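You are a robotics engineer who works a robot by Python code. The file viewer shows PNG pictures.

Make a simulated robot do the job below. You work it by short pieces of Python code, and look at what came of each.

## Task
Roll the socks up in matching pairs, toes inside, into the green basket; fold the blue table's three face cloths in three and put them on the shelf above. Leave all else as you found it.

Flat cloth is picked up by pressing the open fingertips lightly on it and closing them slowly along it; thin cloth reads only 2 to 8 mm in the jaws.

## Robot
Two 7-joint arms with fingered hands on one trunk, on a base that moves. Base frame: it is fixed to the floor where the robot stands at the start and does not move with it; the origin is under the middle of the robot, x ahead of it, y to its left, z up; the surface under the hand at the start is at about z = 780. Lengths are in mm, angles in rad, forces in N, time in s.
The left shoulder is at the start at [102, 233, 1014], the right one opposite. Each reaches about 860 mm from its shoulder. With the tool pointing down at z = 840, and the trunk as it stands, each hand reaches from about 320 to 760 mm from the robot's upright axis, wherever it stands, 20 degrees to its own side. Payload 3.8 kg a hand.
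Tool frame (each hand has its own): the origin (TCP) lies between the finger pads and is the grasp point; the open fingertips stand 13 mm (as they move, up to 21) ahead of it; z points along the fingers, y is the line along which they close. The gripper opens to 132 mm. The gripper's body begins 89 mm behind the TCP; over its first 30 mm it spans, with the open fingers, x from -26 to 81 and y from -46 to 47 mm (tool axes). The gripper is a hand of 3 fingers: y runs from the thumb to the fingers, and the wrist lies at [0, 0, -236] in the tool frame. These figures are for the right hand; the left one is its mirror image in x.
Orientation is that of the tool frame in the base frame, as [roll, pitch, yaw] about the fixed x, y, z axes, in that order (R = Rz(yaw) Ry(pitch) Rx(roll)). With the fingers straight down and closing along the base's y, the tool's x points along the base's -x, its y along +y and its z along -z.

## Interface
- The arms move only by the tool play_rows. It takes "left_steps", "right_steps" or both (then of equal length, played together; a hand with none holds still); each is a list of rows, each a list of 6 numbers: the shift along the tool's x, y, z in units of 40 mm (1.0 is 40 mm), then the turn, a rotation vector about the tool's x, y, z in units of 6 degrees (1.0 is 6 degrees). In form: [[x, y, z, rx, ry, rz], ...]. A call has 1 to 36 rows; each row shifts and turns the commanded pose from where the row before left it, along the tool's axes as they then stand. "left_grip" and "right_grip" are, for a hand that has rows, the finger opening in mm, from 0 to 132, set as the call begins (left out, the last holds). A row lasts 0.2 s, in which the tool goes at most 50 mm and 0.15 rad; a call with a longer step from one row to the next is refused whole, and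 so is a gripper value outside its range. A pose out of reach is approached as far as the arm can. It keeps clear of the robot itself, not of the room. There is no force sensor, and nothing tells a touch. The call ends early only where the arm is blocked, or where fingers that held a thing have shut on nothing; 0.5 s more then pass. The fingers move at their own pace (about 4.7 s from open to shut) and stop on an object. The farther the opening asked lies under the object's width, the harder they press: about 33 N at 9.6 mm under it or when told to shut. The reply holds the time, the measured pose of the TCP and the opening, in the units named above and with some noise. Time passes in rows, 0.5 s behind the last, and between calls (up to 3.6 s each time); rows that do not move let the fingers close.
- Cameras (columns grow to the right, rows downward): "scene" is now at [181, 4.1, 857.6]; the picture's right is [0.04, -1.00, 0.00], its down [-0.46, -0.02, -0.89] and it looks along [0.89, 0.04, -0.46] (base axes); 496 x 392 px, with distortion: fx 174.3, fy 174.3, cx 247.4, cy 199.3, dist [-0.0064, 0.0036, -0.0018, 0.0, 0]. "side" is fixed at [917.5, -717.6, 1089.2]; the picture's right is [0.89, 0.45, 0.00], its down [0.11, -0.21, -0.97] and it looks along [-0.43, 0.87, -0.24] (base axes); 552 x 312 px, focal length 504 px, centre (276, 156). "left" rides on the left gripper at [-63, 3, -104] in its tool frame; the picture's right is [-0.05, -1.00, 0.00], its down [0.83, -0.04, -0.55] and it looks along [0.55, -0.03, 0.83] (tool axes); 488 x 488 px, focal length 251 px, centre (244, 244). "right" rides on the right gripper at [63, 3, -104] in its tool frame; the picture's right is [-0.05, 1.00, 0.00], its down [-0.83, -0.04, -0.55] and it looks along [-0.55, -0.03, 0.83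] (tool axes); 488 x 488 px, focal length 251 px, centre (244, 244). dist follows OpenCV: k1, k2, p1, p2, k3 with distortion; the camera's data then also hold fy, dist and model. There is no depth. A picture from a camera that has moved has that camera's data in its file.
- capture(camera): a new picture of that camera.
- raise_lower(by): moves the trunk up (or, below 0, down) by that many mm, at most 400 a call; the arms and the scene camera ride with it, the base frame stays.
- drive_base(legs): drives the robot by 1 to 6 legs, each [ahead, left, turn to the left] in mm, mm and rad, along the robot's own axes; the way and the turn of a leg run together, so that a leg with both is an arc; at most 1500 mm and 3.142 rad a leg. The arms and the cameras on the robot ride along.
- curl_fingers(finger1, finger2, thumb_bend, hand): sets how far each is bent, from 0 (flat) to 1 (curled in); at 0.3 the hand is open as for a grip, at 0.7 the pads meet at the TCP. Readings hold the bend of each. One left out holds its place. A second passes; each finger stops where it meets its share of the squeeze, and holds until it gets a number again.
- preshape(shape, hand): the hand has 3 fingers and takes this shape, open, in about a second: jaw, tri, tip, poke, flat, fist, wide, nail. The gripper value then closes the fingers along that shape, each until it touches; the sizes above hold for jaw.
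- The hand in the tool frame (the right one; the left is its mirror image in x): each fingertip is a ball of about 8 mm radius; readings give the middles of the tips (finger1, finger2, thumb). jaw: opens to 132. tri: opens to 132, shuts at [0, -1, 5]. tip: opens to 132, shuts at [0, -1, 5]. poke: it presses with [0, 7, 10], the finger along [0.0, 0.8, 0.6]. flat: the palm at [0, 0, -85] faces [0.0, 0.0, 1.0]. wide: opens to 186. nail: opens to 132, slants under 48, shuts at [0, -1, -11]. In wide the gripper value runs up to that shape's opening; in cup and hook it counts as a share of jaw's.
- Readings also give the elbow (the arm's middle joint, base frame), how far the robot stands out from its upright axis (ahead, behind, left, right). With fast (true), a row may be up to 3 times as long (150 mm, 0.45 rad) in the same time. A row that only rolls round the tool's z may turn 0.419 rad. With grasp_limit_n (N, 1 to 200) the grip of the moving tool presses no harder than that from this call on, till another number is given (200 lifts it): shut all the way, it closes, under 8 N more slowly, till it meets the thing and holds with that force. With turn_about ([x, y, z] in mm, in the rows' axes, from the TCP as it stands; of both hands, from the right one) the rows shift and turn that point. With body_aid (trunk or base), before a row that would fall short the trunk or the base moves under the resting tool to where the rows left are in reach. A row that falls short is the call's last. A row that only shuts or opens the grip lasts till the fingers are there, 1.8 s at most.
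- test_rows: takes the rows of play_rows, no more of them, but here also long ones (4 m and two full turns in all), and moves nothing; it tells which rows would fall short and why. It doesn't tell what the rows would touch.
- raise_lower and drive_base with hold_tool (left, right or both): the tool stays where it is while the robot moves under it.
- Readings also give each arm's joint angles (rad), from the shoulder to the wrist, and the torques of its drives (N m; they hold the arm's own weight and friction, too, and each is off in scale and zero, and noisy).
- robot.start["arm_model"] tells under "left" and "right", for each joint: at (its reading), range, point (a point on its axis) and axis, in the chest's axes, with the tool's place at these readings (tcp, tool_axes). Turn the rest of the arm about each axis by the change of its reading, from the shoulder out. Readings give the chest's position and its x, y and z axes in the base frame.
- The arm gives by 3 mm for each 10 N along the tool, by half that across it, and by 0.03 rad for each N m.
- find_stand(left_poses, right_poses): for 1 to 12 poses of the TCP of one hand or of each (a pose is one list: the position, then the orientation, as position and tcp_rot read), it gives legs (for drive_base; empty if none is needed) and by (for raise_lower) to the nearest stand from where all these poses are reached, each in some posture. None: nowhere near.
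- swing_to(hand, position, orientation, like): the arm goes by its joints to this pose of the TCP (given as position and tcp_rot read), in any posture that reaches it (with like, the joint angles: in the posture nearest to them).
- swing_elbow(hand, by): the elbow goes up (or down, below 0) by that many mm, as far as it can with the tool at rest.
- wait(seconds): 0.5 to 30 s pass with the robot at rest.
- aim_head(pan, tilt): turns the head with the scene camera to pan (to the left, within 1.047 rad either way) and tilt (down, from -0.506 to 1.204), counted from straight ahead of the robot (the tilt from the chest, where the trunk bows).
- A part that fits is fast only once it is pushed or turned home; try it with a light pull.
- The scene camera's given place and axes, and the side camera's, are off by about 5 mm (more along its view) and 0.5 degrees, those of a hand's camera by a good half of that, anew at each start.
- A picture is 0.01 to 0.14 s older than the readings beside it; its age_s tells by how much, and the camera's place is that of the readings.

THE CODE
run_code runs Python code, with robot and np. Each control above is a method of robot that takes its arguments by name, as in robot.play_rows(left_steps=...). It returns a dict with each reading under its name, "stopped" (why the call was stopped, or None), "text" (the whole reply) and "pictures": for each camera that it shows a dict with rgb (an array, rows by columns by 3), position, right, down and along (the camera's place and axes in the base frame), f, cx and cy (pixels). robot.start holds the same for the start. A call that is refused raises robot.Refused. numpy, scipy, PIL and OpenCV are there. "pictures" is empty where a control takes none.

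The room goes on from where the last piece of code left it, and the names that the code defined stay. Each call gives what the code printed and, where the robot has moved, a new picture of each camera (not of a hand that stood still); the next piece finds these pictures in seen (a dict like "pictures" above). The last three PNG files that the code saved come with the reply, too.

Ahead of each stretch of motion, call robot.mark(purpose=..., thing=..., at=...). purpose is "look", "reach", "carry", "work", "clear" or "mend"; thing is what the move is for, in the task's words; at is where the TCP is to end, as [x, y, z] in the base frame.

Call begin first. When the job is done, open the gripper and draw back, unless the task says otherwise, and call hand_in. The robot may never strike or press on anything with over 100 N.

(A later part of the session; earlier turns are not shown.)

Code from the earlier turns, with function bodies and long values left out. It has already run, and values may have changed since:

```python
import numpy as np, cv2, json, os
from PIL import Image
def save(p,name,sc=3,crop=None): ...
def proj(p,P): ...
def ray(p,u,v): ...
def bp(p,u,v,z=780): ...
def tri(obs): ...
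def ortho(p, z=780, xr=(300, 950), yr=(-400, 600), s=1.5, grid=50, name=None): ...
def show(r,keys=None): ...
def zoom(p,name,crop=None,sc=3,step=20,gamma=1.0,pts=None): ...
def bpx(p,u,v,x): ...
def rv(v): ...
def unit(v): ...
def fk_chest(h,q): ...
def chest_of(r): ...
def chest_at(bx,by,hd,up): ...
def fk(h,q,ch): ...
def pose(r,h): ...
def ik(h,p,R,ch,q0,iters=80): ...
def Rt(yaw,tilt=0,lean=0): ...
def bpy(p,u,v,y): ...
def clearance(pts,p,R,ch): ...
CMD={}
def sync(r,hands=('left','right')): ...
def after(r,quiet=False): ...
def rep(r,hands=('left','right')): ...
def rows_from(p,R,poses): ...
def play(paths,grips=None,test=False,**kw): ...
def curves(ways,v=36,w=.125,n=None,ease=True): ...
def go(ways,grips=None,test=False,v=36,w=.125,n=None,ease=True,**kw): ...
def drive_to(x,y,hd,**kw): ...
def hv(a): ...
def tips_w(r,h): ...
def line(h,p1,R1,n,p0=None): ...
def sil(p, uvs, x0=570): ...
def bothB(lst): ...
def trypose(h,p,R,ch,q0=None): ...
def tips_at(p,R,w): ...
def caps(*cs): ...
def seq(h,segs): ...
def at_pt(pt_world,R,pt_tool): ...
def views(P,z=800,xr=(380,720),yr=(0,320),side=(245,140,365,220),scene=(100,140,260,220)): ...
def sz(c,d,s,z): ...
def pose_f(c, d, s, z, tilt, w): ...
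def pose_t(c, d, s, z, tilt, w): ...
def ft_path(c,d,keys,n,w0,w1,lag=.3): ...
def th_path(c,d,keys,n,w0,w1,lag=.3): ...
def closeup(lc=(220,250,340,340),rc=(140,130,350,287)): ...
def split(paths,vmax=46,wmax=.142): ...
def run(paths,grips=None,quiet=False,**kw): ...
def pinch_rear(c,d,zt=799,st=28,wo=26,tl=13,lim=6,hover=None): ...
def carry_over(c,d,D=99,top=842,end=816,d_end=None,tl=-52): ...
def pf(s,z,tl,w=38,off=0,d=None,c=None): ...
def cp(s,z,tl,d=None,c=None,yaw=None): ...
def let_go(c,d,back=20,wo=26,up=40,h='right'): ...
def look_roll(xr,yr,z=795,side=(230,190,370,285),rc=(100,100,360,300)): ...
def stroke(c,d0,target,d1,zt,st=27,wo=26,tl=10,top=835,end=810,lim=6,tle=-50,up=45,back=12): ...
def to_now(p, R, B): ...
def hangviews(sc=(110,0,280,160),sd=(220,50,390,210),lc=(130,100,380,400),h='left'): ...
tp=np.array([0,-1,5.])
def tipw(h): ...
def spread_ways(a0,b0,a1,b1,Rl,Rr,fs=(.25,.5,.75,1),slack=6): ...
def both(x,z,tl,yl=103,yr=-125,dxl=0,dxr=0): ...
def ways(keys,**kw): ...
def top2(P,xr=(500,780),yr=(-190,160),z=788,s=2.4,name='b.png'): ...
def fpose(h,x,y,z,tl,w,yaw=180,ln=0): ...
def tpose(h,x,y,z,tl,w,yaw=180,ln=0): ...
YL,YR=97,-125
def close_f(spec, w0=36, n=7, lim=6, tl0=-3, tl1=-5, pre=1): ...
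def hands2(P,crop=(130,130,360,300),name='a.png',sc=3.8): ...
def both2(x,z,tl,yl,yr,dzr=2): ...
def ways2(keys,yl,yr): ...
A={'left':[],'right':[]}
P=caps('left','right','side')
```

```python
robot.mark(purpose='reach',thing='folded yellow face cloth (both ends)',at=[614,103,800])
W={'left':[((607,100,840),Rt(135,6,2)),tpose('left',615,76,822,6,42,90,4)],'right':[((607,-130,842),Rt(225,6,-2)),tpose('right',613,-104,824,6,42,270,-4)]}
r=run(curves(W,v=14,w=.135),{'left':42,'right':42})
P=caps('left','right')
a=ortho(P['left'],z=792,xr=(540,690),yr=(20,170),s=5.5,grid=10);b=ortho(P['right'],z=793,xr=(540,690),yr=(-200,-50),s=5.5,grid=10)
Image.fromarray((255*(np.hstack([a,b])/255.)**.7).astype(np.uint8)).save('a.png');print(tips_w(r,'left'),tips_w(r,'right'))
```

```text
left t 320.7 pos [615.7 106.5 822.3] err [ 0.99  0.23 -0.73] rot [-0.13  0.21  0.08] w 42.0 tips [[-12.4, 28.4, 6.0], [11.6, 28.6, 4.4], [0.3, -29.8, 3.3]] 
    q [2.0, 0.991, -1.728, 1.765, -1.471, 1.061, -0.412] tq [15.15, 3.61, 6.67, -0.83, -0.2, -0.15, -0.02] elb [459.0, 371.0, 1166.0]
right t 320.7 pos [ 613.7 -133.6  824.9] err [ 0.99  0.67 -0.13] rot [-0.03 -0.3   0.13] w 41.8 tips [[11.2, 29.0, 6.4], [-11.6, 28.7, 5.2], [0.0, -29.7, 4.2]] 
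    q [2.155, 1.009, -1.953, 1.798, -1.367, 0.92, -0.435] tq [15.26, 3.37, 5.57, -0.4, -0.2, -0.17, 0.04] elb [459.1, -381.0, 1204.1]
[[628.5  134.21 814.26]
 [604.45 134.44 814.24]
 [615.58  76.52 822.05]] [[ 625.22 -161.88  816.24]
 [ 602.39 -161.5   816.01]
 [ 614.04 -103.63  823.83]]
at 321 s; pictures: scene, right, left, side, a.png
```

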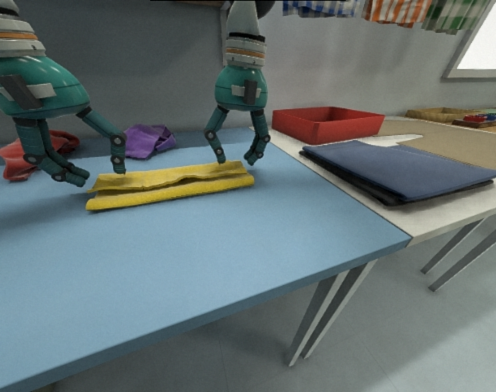

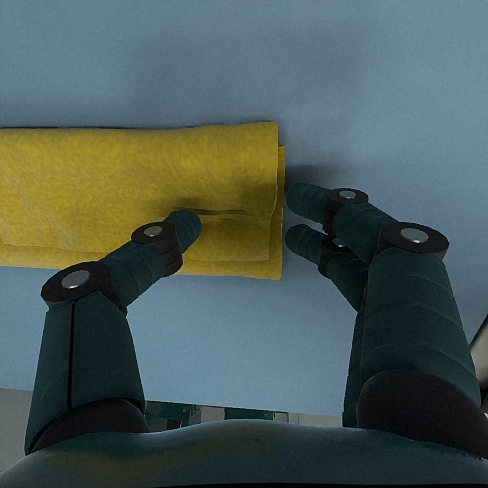

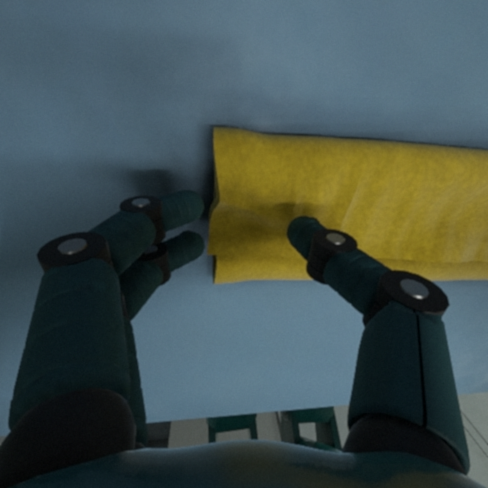

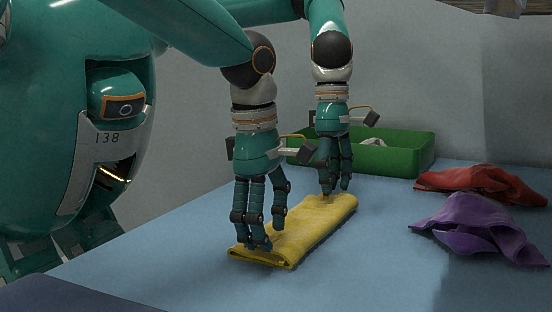

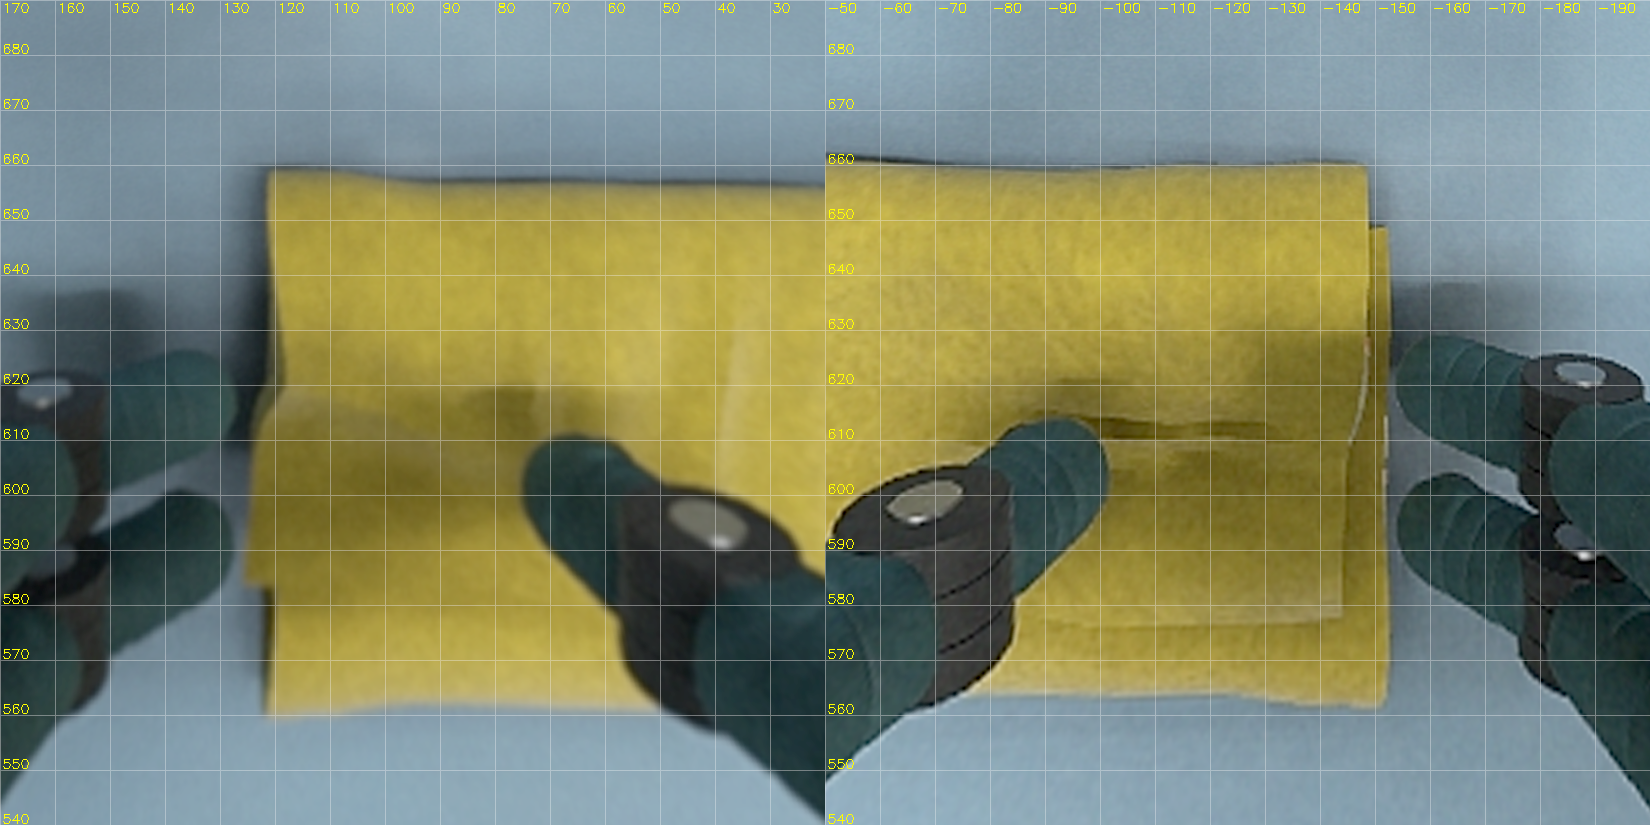

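```python
TL=(615,74);TR=(613,-104)
W={'left':[tpose('left',*TL,804,6,42,90,4),tpose('left',*TL,793,6,42,90,4)],'right':[tpose('right',*TR,806,6,42,270,-4),tpose('right',*TR,796,6,42,270,-4)]}
r=run(curves(W,v=10));print(tips_w(r,'left'),tips_w(r,'right'))
P=caps('side');zoom(P['side'],'b.png',crop=(200,150,400,290),sc=7,gamma=.6)
```

```text
left t 322.2 pos [615.6 104.2 795.3] err [ 0.89 -0.07  1.27] rot [-0.02  0.08 -0.02] w 42.5 tips [[-12.4, 28.4, 6.0], [11.6, 28.6, 4.4], [0.3, -29.8, 3.3]] 
    q [1.953, 0.96, -1.742, 1.74, -1.517, 1.021, -0.398] tq [13.17, 3.36, 5.58, -0.21, -0.02, -0.12, -0.01] elb [464.0, 366.1, 1150.1]
right t 322.2 pos [ 613.8 -133.7  799.7] err [1.09 0.57 2.67] rot [-0.04 -0.06  0.22] w 42.0 tips [[11.2, 29.0, 6.4], [-11.6, 28.7, 5.2], [0.0, -29.7, 4.2]] 
    q [2.108, 0.981, -1.965, 1.778, -1.41, 0.88, -0.415] tq [12.49, 1.62, 4.24, -0.34, -0.03, -0.14, -0.07] elb [465.1, -376.1, 1189.0]
[[628.37 131.92 787.23]
 [604.31 132.1  787.17]
 [615.54  74.22 795.11]] [[ 625.3  -162.    791.09]
 [ 602.47 -161.58  790.76]
 [ 614.2  -103.73  798.63]]
at 322 s; pictures: scene, right, left, side, b.png
```

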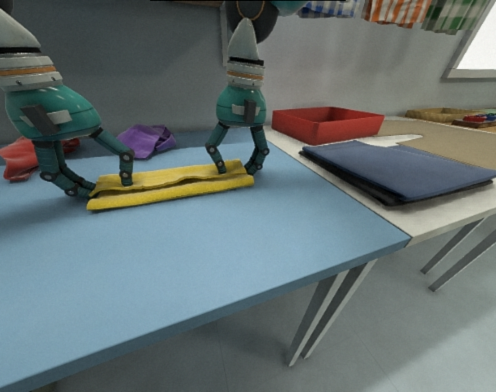

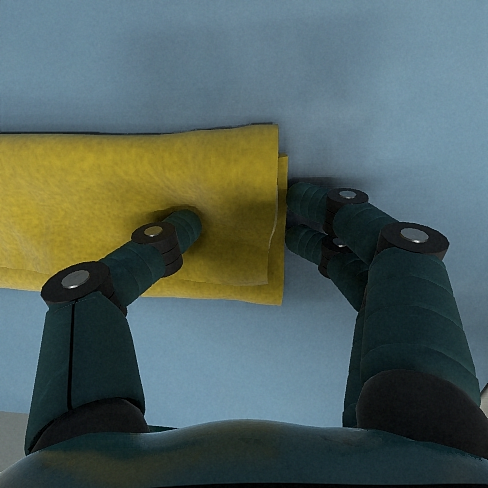

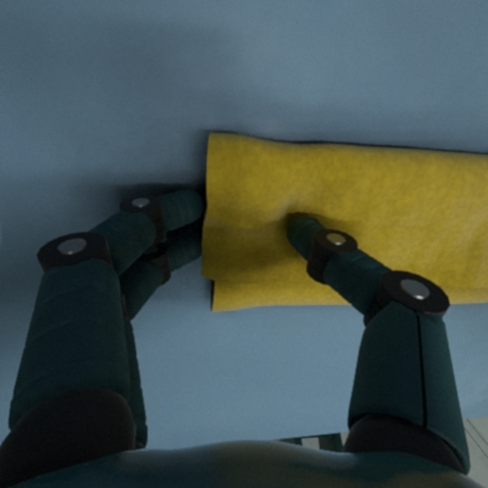

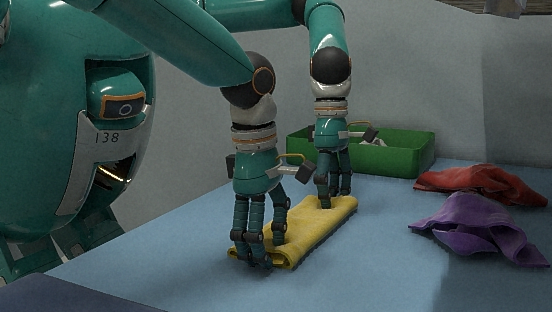

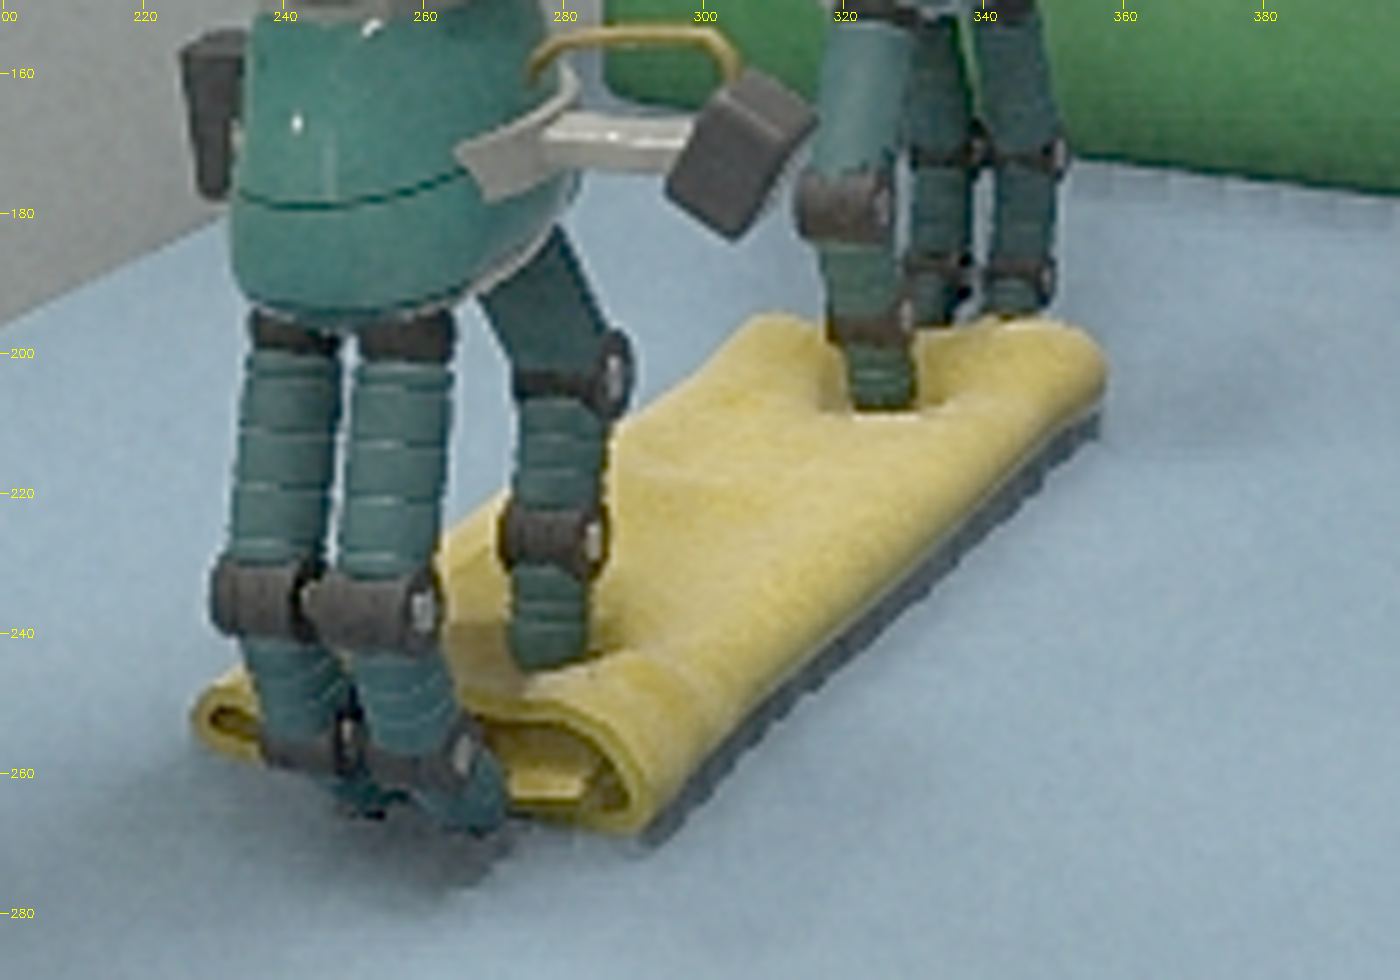

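```python
def close_ends(TL,TR,zl,zr,w0=42,n=8,lim=6,ln=4,tl0=6,tl1=10,yl=90,yr=270):
    A={'left':[],'right':[]}
    for i in range(n):
        w=max(4,w0-5.6*(i+.6));tl=tl0+(tl1-tl0)*min(1,(i+1)/5)
        A['left'].append(tpose('left',*TL,zl,tl,w,yl,ln));A['right'].append(tpose('right',*TR,zr,tl,w,yr,-ln))
    return run(A,{'left':0,'right':0},grasp_limit_n=lim)
r=close_ends(TL,TR,793,796.5)
P=caps('left','right','side')
hands2(P,crop=(100,100,390,330),sc=3);zoom(P['side'],'b.png',crop=(200,150,400,290),sc=7,gamma=.6)
```

```text
left t 324.3 pos [615.8  86.8 796.5] err [1.09 1.24 1.28] rot [ 0.15 -0.19  0.01] w 3.7 tips [[-11.0, 10.5, 7.4], [12.4, 10.7, 7.6], [-0.5, -15.8, 4.8]] 
    q [1.955, 0.963, -1.735, 1.749, -1.494, 0.958, -0.401] tq [12.93, 2.31, 5.81, -0.81, -0.09, -0.34, 0.03] elb [464.1, 367.1, 1148.0]
right t 324.3 pos [ 614.1 -115.7  799.8] err [ 1.39 -0.14  1.08] rot [ 0.37 -0.    0.22] w 9.4 tips [[12.2, 11.7, 6.1], [-12.4, 8.9, 6.4], [-0.1, -21.1, 4.7]] 
    q [2.105, 0.986, -1.953, 1.784, -1.384, 0.817, -0.428] tq [14.14, 2.69, 5.24, -0.08, 0.06, -0.15, -0.05] elb [466.0, -378.1, 1184.9]
at 325 s; pictures: scene, right, left, side, a.png, b.png
```

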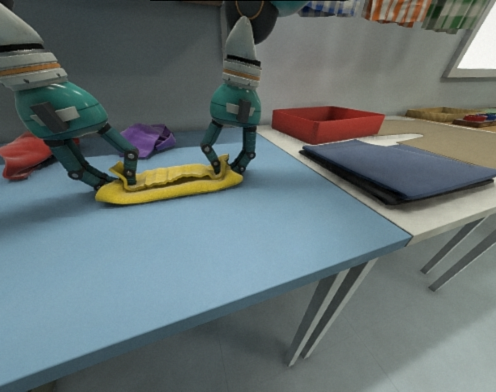

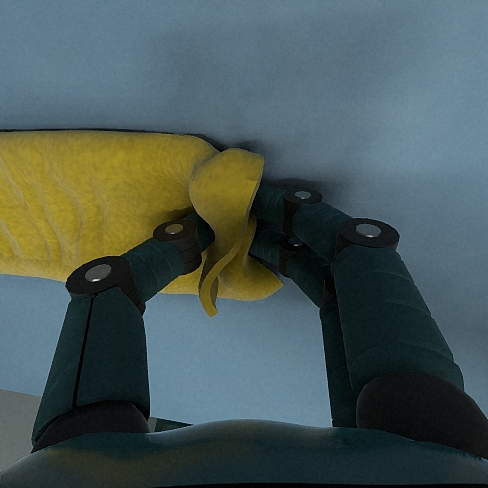

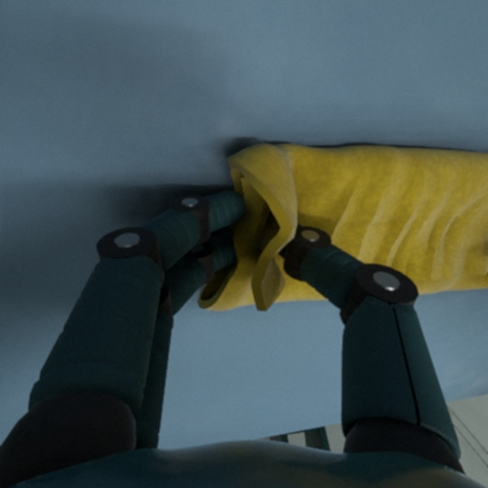

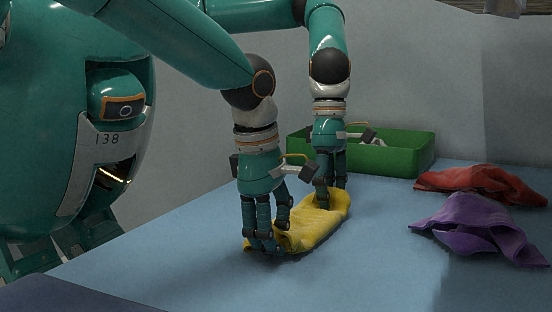

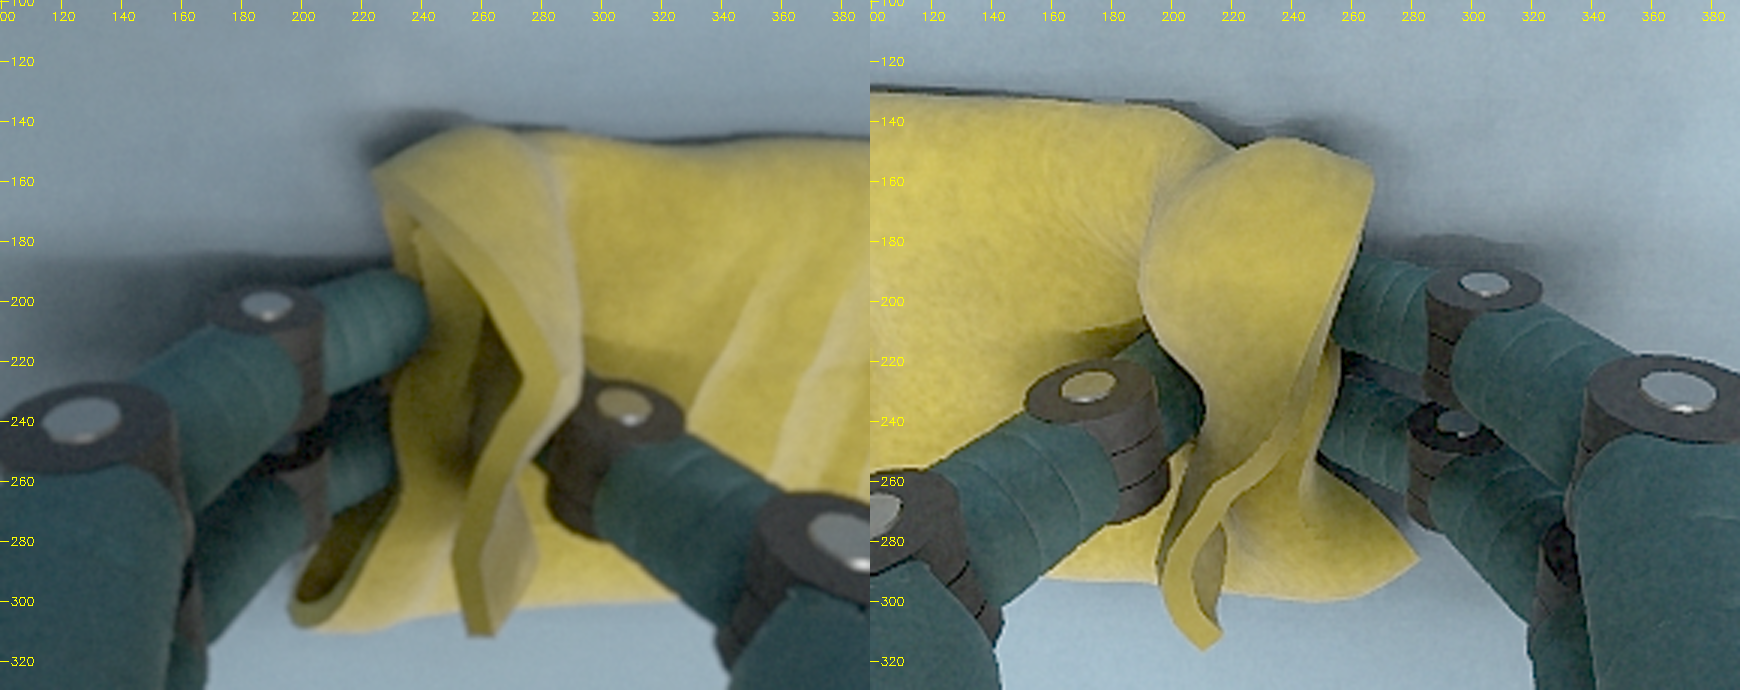

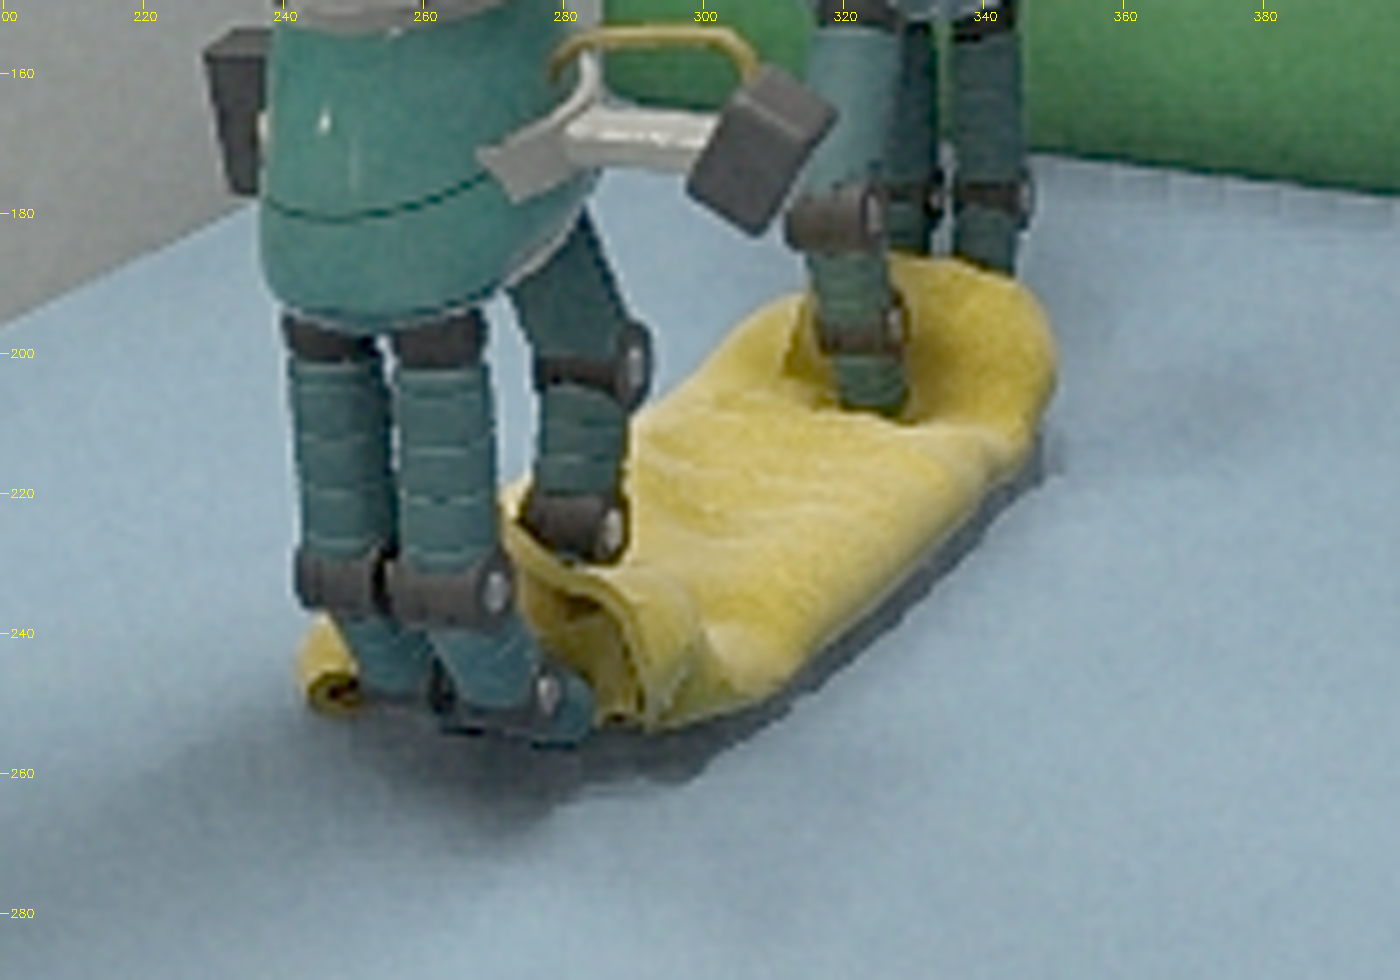

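```python
robot.mark(purpose='carry',thing='folded yellow face cloth to the shelf',at=[935,92,1168])
pl,Rl=CMD['left'];pr,Rr=CMD['right']
W={'left':[(pl+[0,3,14],Rl),(pl+[0,6,70],Rt(90,10,8))],'right':[(pr+[0,-3,14],Rr),(pr+[2,-7,70],Rt(270,10,-8))]}
r=run(curves(W,v=14))
P=caps('left','right','side','scene')
hands2(P,crop=(100,100,390,330),sc=3);zoom(P['side'],'b.png',crop=(200,110,400,250),sc=7,gamma=.6);zoom(P['scene'],'c.png',crop=(50,90,280,200),sc=6,gamma=.7)
```

```text
left t 326.8 pos [615.6  91.7 864.6] err [ 0.89  0.14 -0.62] rot [-0.11  0.02  0.27] w 3.6 tips [[-11.6, 7.3, 5.9], [11.7, 6.6, 6.3], [0.2, -16.0, 3.5]] 
    q [2.061, 1.054, -1.686, 1.855, -1.485, 1.038, -0.349] tq [14.73, 3.91, 7.03, -1.39, -0.1, -0.13, -0.04] elb [448.8, 382.9, 1185.1]
right t 326.8 pos [ 615.4 -122.   867.8] err [ 0.69  0.56 -0.92] rot [-0.07 -0.   -0.2 ] w 9.5 tips [[10.9, 9.3, 4.3], [-12.1, 6.7, 4.7], [0.1, -19.1, 4.9]] 
    q [2.238, 1.082, -1.934, 1.885, -1.381, 0.89, -0.384] tq [14.17, 2.96, 6.38, -0.56, -0.3, -0.03, 0.05] elb [443.8, -394.9, 1225.9]
at 327 s; pictures: scene, right, left, side, a.png, b.png, c.png
```

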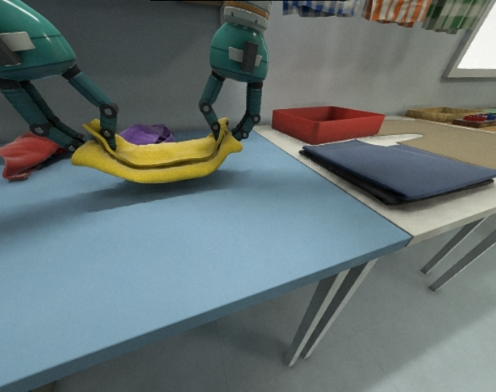

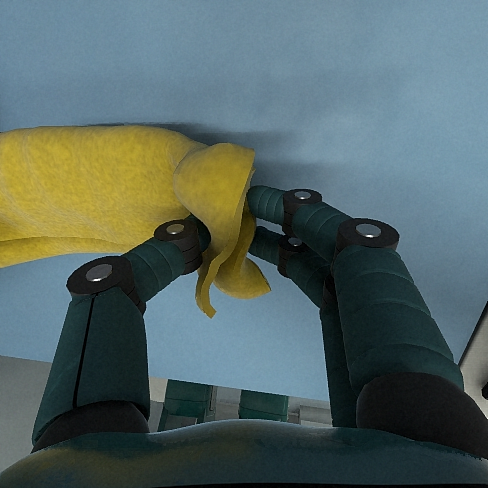

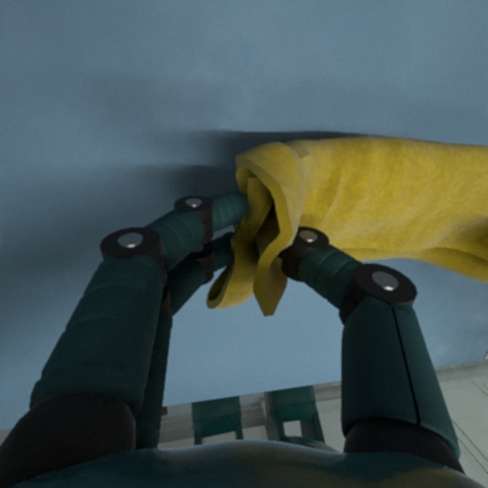

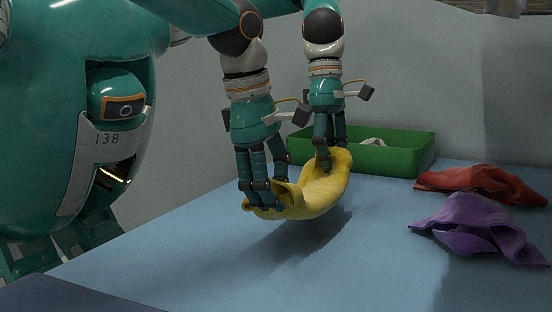

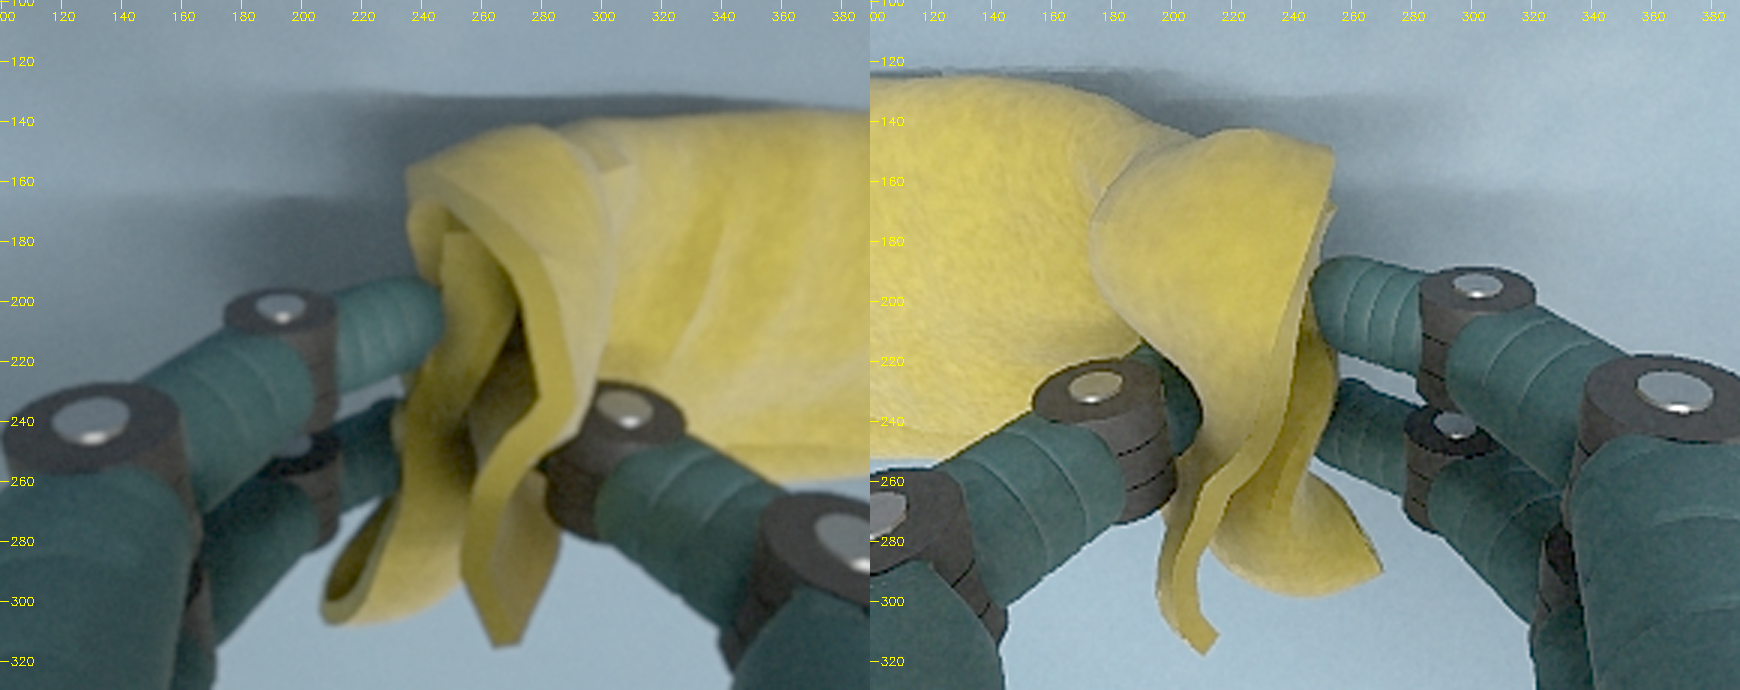

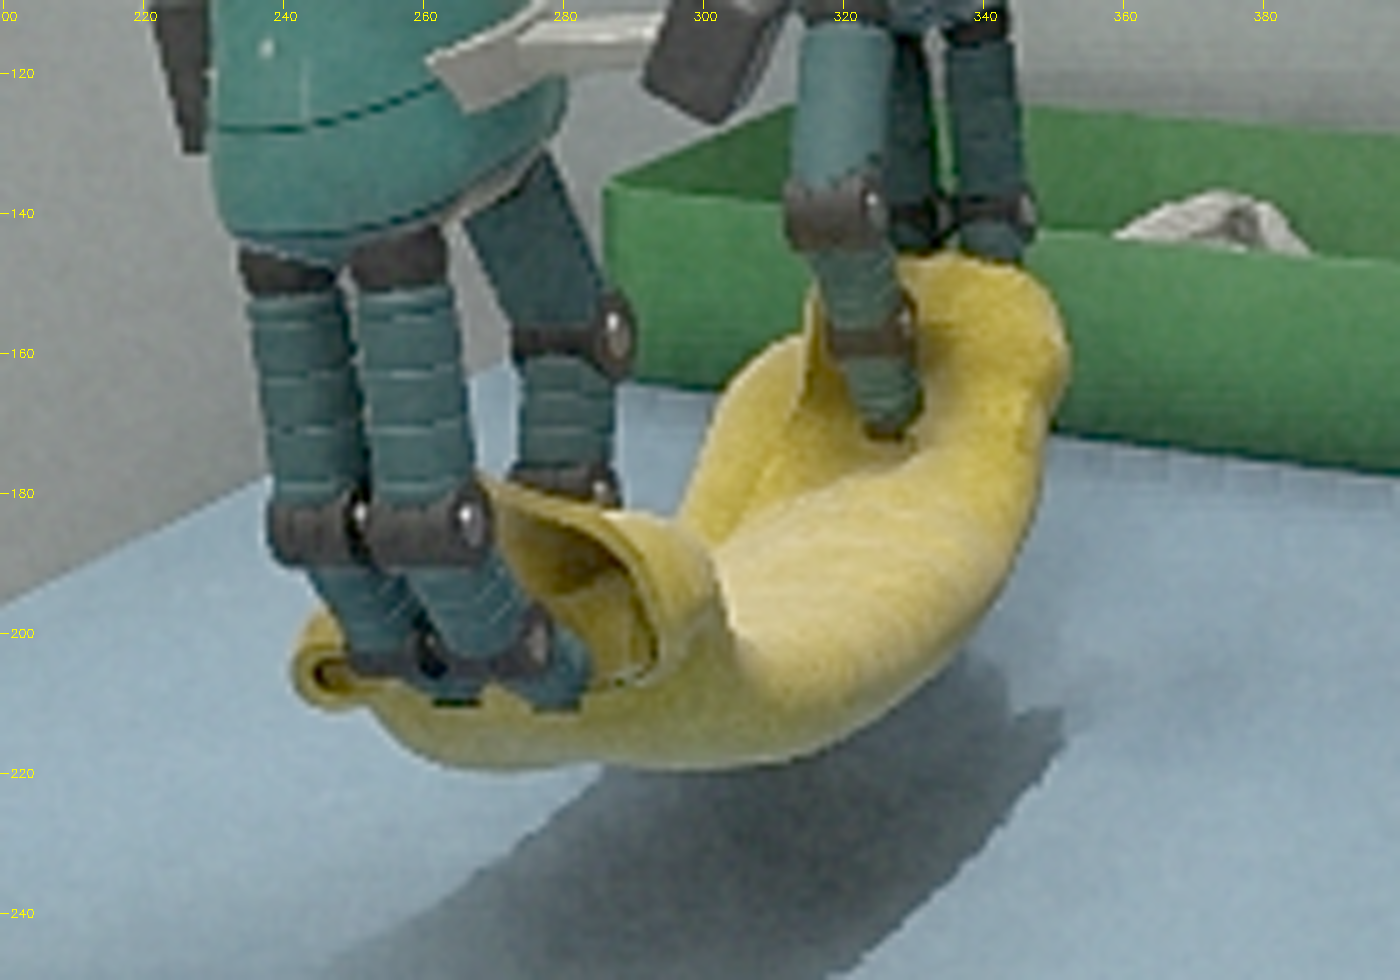

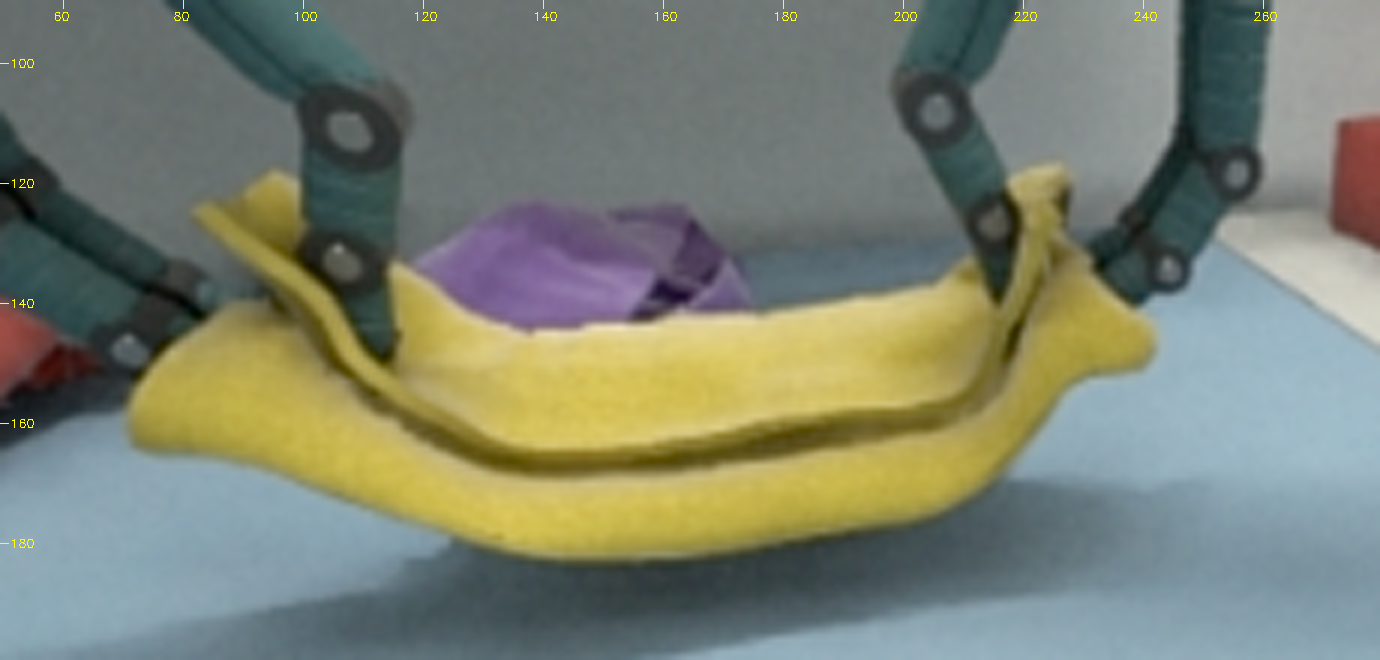

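```python
def chk(B,L):
    ch=chest_at(*B);print('stand',B)
    for n,h,p,R in L:
        q,e,c=trypose(h,p,R,ch);pts=ik(h,np.array(p,float),R,ch,q,5)[3]
        print('  %-14s %-5s e%6.1f clr%4.0f q4 %.2f q6 %.2f q7 %.2f elb'%(n,h,e,c,q[3],q[5],q[6]),np.round(pts[3]))
L=[('back row 25','left',(938,97,1168),Rt(90,10,25)),('back row 35','left',(938,97,1168),Rt(90,10,35)),('back row 45','left',(938,97,1168),Rt(90,10,45)),('back hi 35','left',(900,97,1225),Rt(90,10,35)),
('front 10','left',(835,97,1168),Rt(90,10,10)),('front 20','left',(835,97,1168),Rt(90,10,20)),('front side','right',(835,75,1168),Rt(270,10,-30)),
('far edge','left',(716,97,793),Rt(180,-3,0)),('fold1','left',(622,101,803),Rt(180,-28,-8)),('lay','left',(540,103,865),Rt(180,5,-8)),('fold2','left',(612,97,808),Rt(180,30,0)),
('purple','left',(790,80,794),Rt(30,0,0)),('purple r','right',(790,80,794),Rt(270,0,0)),('red','left',(745,290,794),Rt(90,0,0)),('hang','left',(593,-50,975),Rt(172,0,-70)),('hang','right',(610,-100,1200),Rt(212,0,-16))]
for B in [(175,-10,0,175),(200,-10,0,175)]: chk(B,L)
```

```text
stand (175, -10, 0, 175)
  back row 25    left  e  43.7 clr 191 q4 0.05 q6 1.36 q7 -1.36 elb [ 519.  205. 1285.]
  back row 35    left  e   0.3 clr 199 q4 0.19 q6 1.19 q7 -1.26 elb [ 516.  176. 1285.]
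  back row 45    left  e   0.0 clr 244 q4 0.87 q6 1.04 q7 -0.80 elb [ 518.  275. 1274.]
  back hi 35     left  e   0.0 clr 244 q4 0.68 q6 1.30 q7 -0.98 elb [ 510.  250. 1314.]
  front 10       left  e   2.1 clr 207 q4 0.19 q6 1.66 q7 -1.28 elb [ 511.  179. 1305.]
  front 20       left  e   0.0 clr 257 q4 0.90 q6 1.45 q7 -0.90 elb [ 508.  284. 1305.]
  front side     right e   0.0 clr 184 q4 0.64 q6 1.30 q7 -0.67 elb [ 502. -158. 1303.]
  far edge       left  e   0.0 clr 202 q4 1.07 q6 1.30 q7 0.82 elb [ 516.  286. 1122.]
  fold1          left  e   0.0 clr 210 q4 1.06 q6 1.48 q7 0.70 elb [ 511.  305. 1117.]
  lay            left  e   0.0 clr 116 q4 2.18 q6 1.24 q7 1.48 elb [ 462.  423. 1159.]
  fold2          left  e   0.0 clr  79 q4 2.08 q6 1.29 q7 1.83 elb [ 490.  371. 1132.]
  purple         left  e   1.6 clr 121 q4 0.19 q6 1.30 q7 -2.27 elb [ 509.  151. 1110.]
  purple r       right e  76.0 clr  95 q4 0.45 q6 1.25 q7 -0.82 elb [ 476.  -89. 1111.]
  red            left  e   0.0 clr 252 q4 1.05 q6 1.23 q7 -1.11 elb [ 480.  387. 1129.]
  hang           left  e   0.0 clr 175 q4 1.73 q6 0.88 q7 0.49 elb [ 432.  398. 1033.]
  hang           right e   0.0 clr 230 q4 1.60 q6 1.66 q7 0.59 elb [ 435. -309. 1427.]
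stand (200, -10, 0, 175)
  back row 25    left  e  17.7 clr 192 q4 0.05 q6 1.38 q7 -1.35 elb [ 542.  204. 1291.]
  back row 35    left  e   0.0 clr 240 q4 0.74 q6 1.22 q7 -0.94 elb [ 543.  259. 1284.]
  back row 45    left  e   0.0 clr 258 q4 1.07 q6 1.07 q7 -0.67 elb [ 536.  304. 1279.]
  back hi 35     left  e   0.0 clr 261 q4 0.93 q6 1.31 q7 -0.84 elb [ 529.  286. 1317.]
  front 10       left  e   0.0 clr 249 q4 0.72 q6 1.59 q7 -1.01 elb [ 533.  259. 1315.]
  front 20       left  e   0.0 clr 270 q4 1.09 q6 1.44 q7 -0.79 elb [ 525.  311. 1310.]
  front side     right e   0.0 clr 203 q4 0.88 q6 1.31 q7 -0.52 elb [ 531. -188. 1312.]
  far edge       left  e   0.0 clr 213 q4 1.23 q6 1.28 q7 0.92 elb [ 537.  306. 1125.]
  fold1          left  e   0.0 clr 221 q4 1.22 q6 1.44 q7 0.79 elb [ 530.  326. 1117.]
  lay            left  e   0.0 clr  93 q4 2.26 q6 1.26 q7 1.56 elb [ 484.  427. 1157.]
  fold2          left  e   0.0 clr  55 q4 2.16 q6 1.34 q7 1.90 elb [ 514.  372. 1130.]
  purple         left  e   0.0 clr 170 q4 0.72 q6 1.28 q7 -1.97 elb [ 545.  229. 1116.]
  purple r       right e  49.7 clr  47 q4 0.05 q6 1.29 q7 -1.01 elb [ 513. -112. 1111.]
  red            left  e   0.0 clr 264 q4 1.21 q6 1.22 q7 -1.02 elb [ 492.  410. 1134.]
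  hang           left  e   0.0 clr 151 q4 1.84 q6 0.83 q7 0.55 elb [ 447.  410. 1031.]
  hang           right e   0.0 clr 209 q4 1.70 q6 1.66 q7 0.66 elb [ 453. -317. 1432.]
at 327 s; pictures: none, as the robot has not moved
```

```python
def pair(x,z,ln,yc=-15,d=222,tl=10,dz=2.5): return (np.array([x,yc+d/2,z]),Rt(90,tl,ln)),(np.array([x,yc-d/2,z+dz]),Rt(270,tl,-ln))
def pways(keys,**kw):
    B=[pair(*k,**kw) for k in keys];return {'left':[b[0] for b in B],'right':[b[1] for b in B]}
r=run(curves(pways([(625,960,14),(640,1150,22)]),v=30,w=.08))
r=after(robot.raise_lower(by=75));sync(r);rep(r);print(r['trunk travel left (down, up)'],r['chest position'],r['stands out'])
P=caps('left','right','side','scene')
```

```text
left t 329.5 pos [ 641.    96.  1149.7] err [ 1.   0.  -0.3] rot [-0.    0.19  0.15] w 3.6 tips [[-11.6, 7.3, 5.9], [11.7, 6.6, 6.3], [0.2, -16.0, 3.5]] 
    q [2.494, 1.141, -1.491, 1.674, -1.26, 1.422, -0.454] tq [12.93, 1.41, 6.16, -2.98, -0.42, 0.0, 0.05] elb [397.0, 380.2, 1296.9]
right t 329.5 pos [ 641.2 -125.3 1152.6] err [1.2 0.7 0.1] rot [-0.04 -0.23 -0.34] w 9.5 tips [[12.6, 8.2, 4.9], [-12.1, 6.7, 4.7], [0.4, -20.1, 4.7]] 
    q [2.674, 1.183, -1.749, 1.693, -1.15, 1.314, -0.515] tq [12.28, -0.23, 5.54, -2.74, -0.51, 0.01, -0.01] elb [376.0, -400.1, 1325.0]
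left t 331.0 pos [ 644.4   96.  1220.3] err [0. 0. 0.] rot [0. 0. 0.] w 3.6 tips [[-11.6, 7.3, 5.9], [11.7, 6.6, 6.3], [0.2, -16.0, 3.5]] 
    q [1.941, 0.939, -1.127, 1.466, -1.463, 1.576, -0.541] tq [15.04, 4.54, 6.69, -1.51, -0.48, -0.02, 0.06] elb [391.2, 358.0, 1325.8]
right t 331.0 pos [ 643.9 -125.  1223.7] err [0. 0. 0.] rot [0. 0. 0.] w 9.5 tips [[12.6, 8.2, 4.9], [-12.1, 6.7, 4.7], [0.4, -20.1, 4.7]] 
    q [1.981, 1.004, -1.203, 1.496, -1.412, 1.539, -0.55] tq [15.01, 4.23, 6.46, -1.23, -0.43, 0.11, 0.03] elb [385.0, -387.0, 1338.0]
[-480.0, 1.0] [84.2, -10.1, 1182.4] [580.0, 280.0, 440.0, 450.0]
at 331 s; pictures: scene, right, left, side
```

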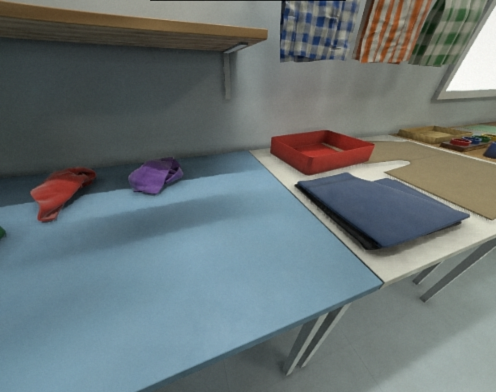

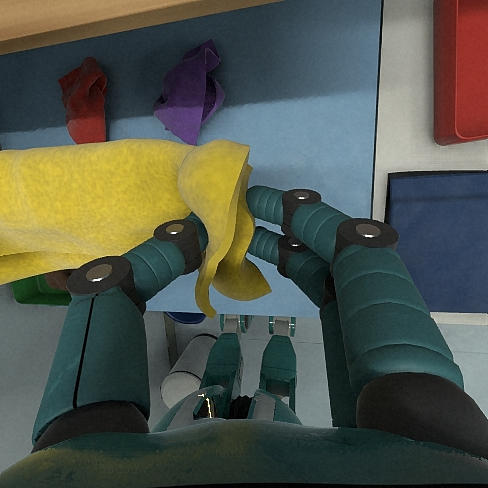

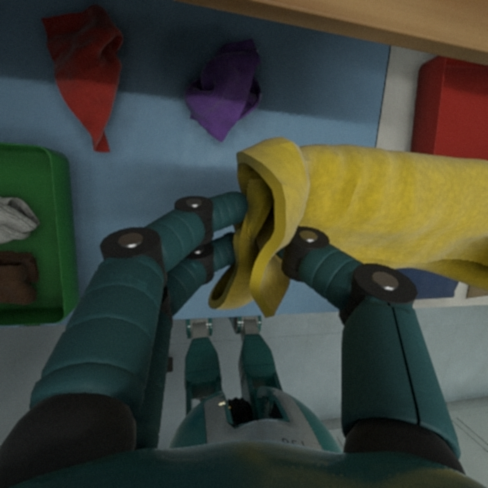

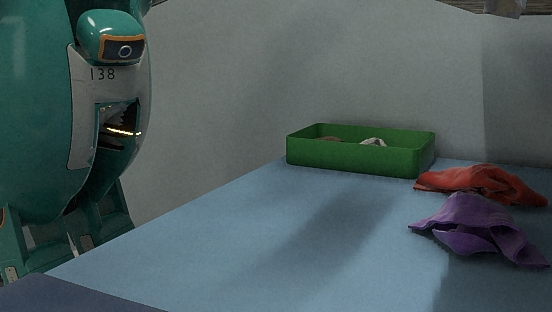

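```python
p=P['side']
for u,v,y in [(150,60,-10),(140,140,-10),(118,180,-10),(65,215,-10),(133,222,60),(120,185,60),(28,260,-100)]:
    print(u,v,np.round(bpy(p,u,v,y)))
zoom(p,'a.png',crop=(0,100,200,312),sc=5,gamma=.5)
print(P['scene']['position'])
for h,pts in (('left',[(215,2),(487,55)]),('right',[(5,52),(270,2)])):
    print(h,[np.round(bp(P[h],u,v,1122)) for u,v in pts])
zoom(P['left'],'b.png',crop=(0,0,488,170),sc=3.5,gamma=.6);zoom(P['right'],'c.png',crop=(0,0,488,170),sc=3.5,gamma=.6)
```

```text
150 60 [ 315.  -10. 1045.]
140 140 [280. -10. 898.]
118 180 [218. -10. 812.]
65 215 [ 59. -10. 713.]
133 222 [183.  60. 694.]
120 185 [154.  60. 774.]
28 260 [  47. -100.  644.]
[ 291.5  -39.2 1056.3]
left [array([ 798.,  106., 1122.]), array([ 799., -149., 1122.])]
right [array([ 801.,  121., 1122.]), array([ 800., -131., 1122.])]
at 331 s; pictures: a.png, b.png, c.png
```

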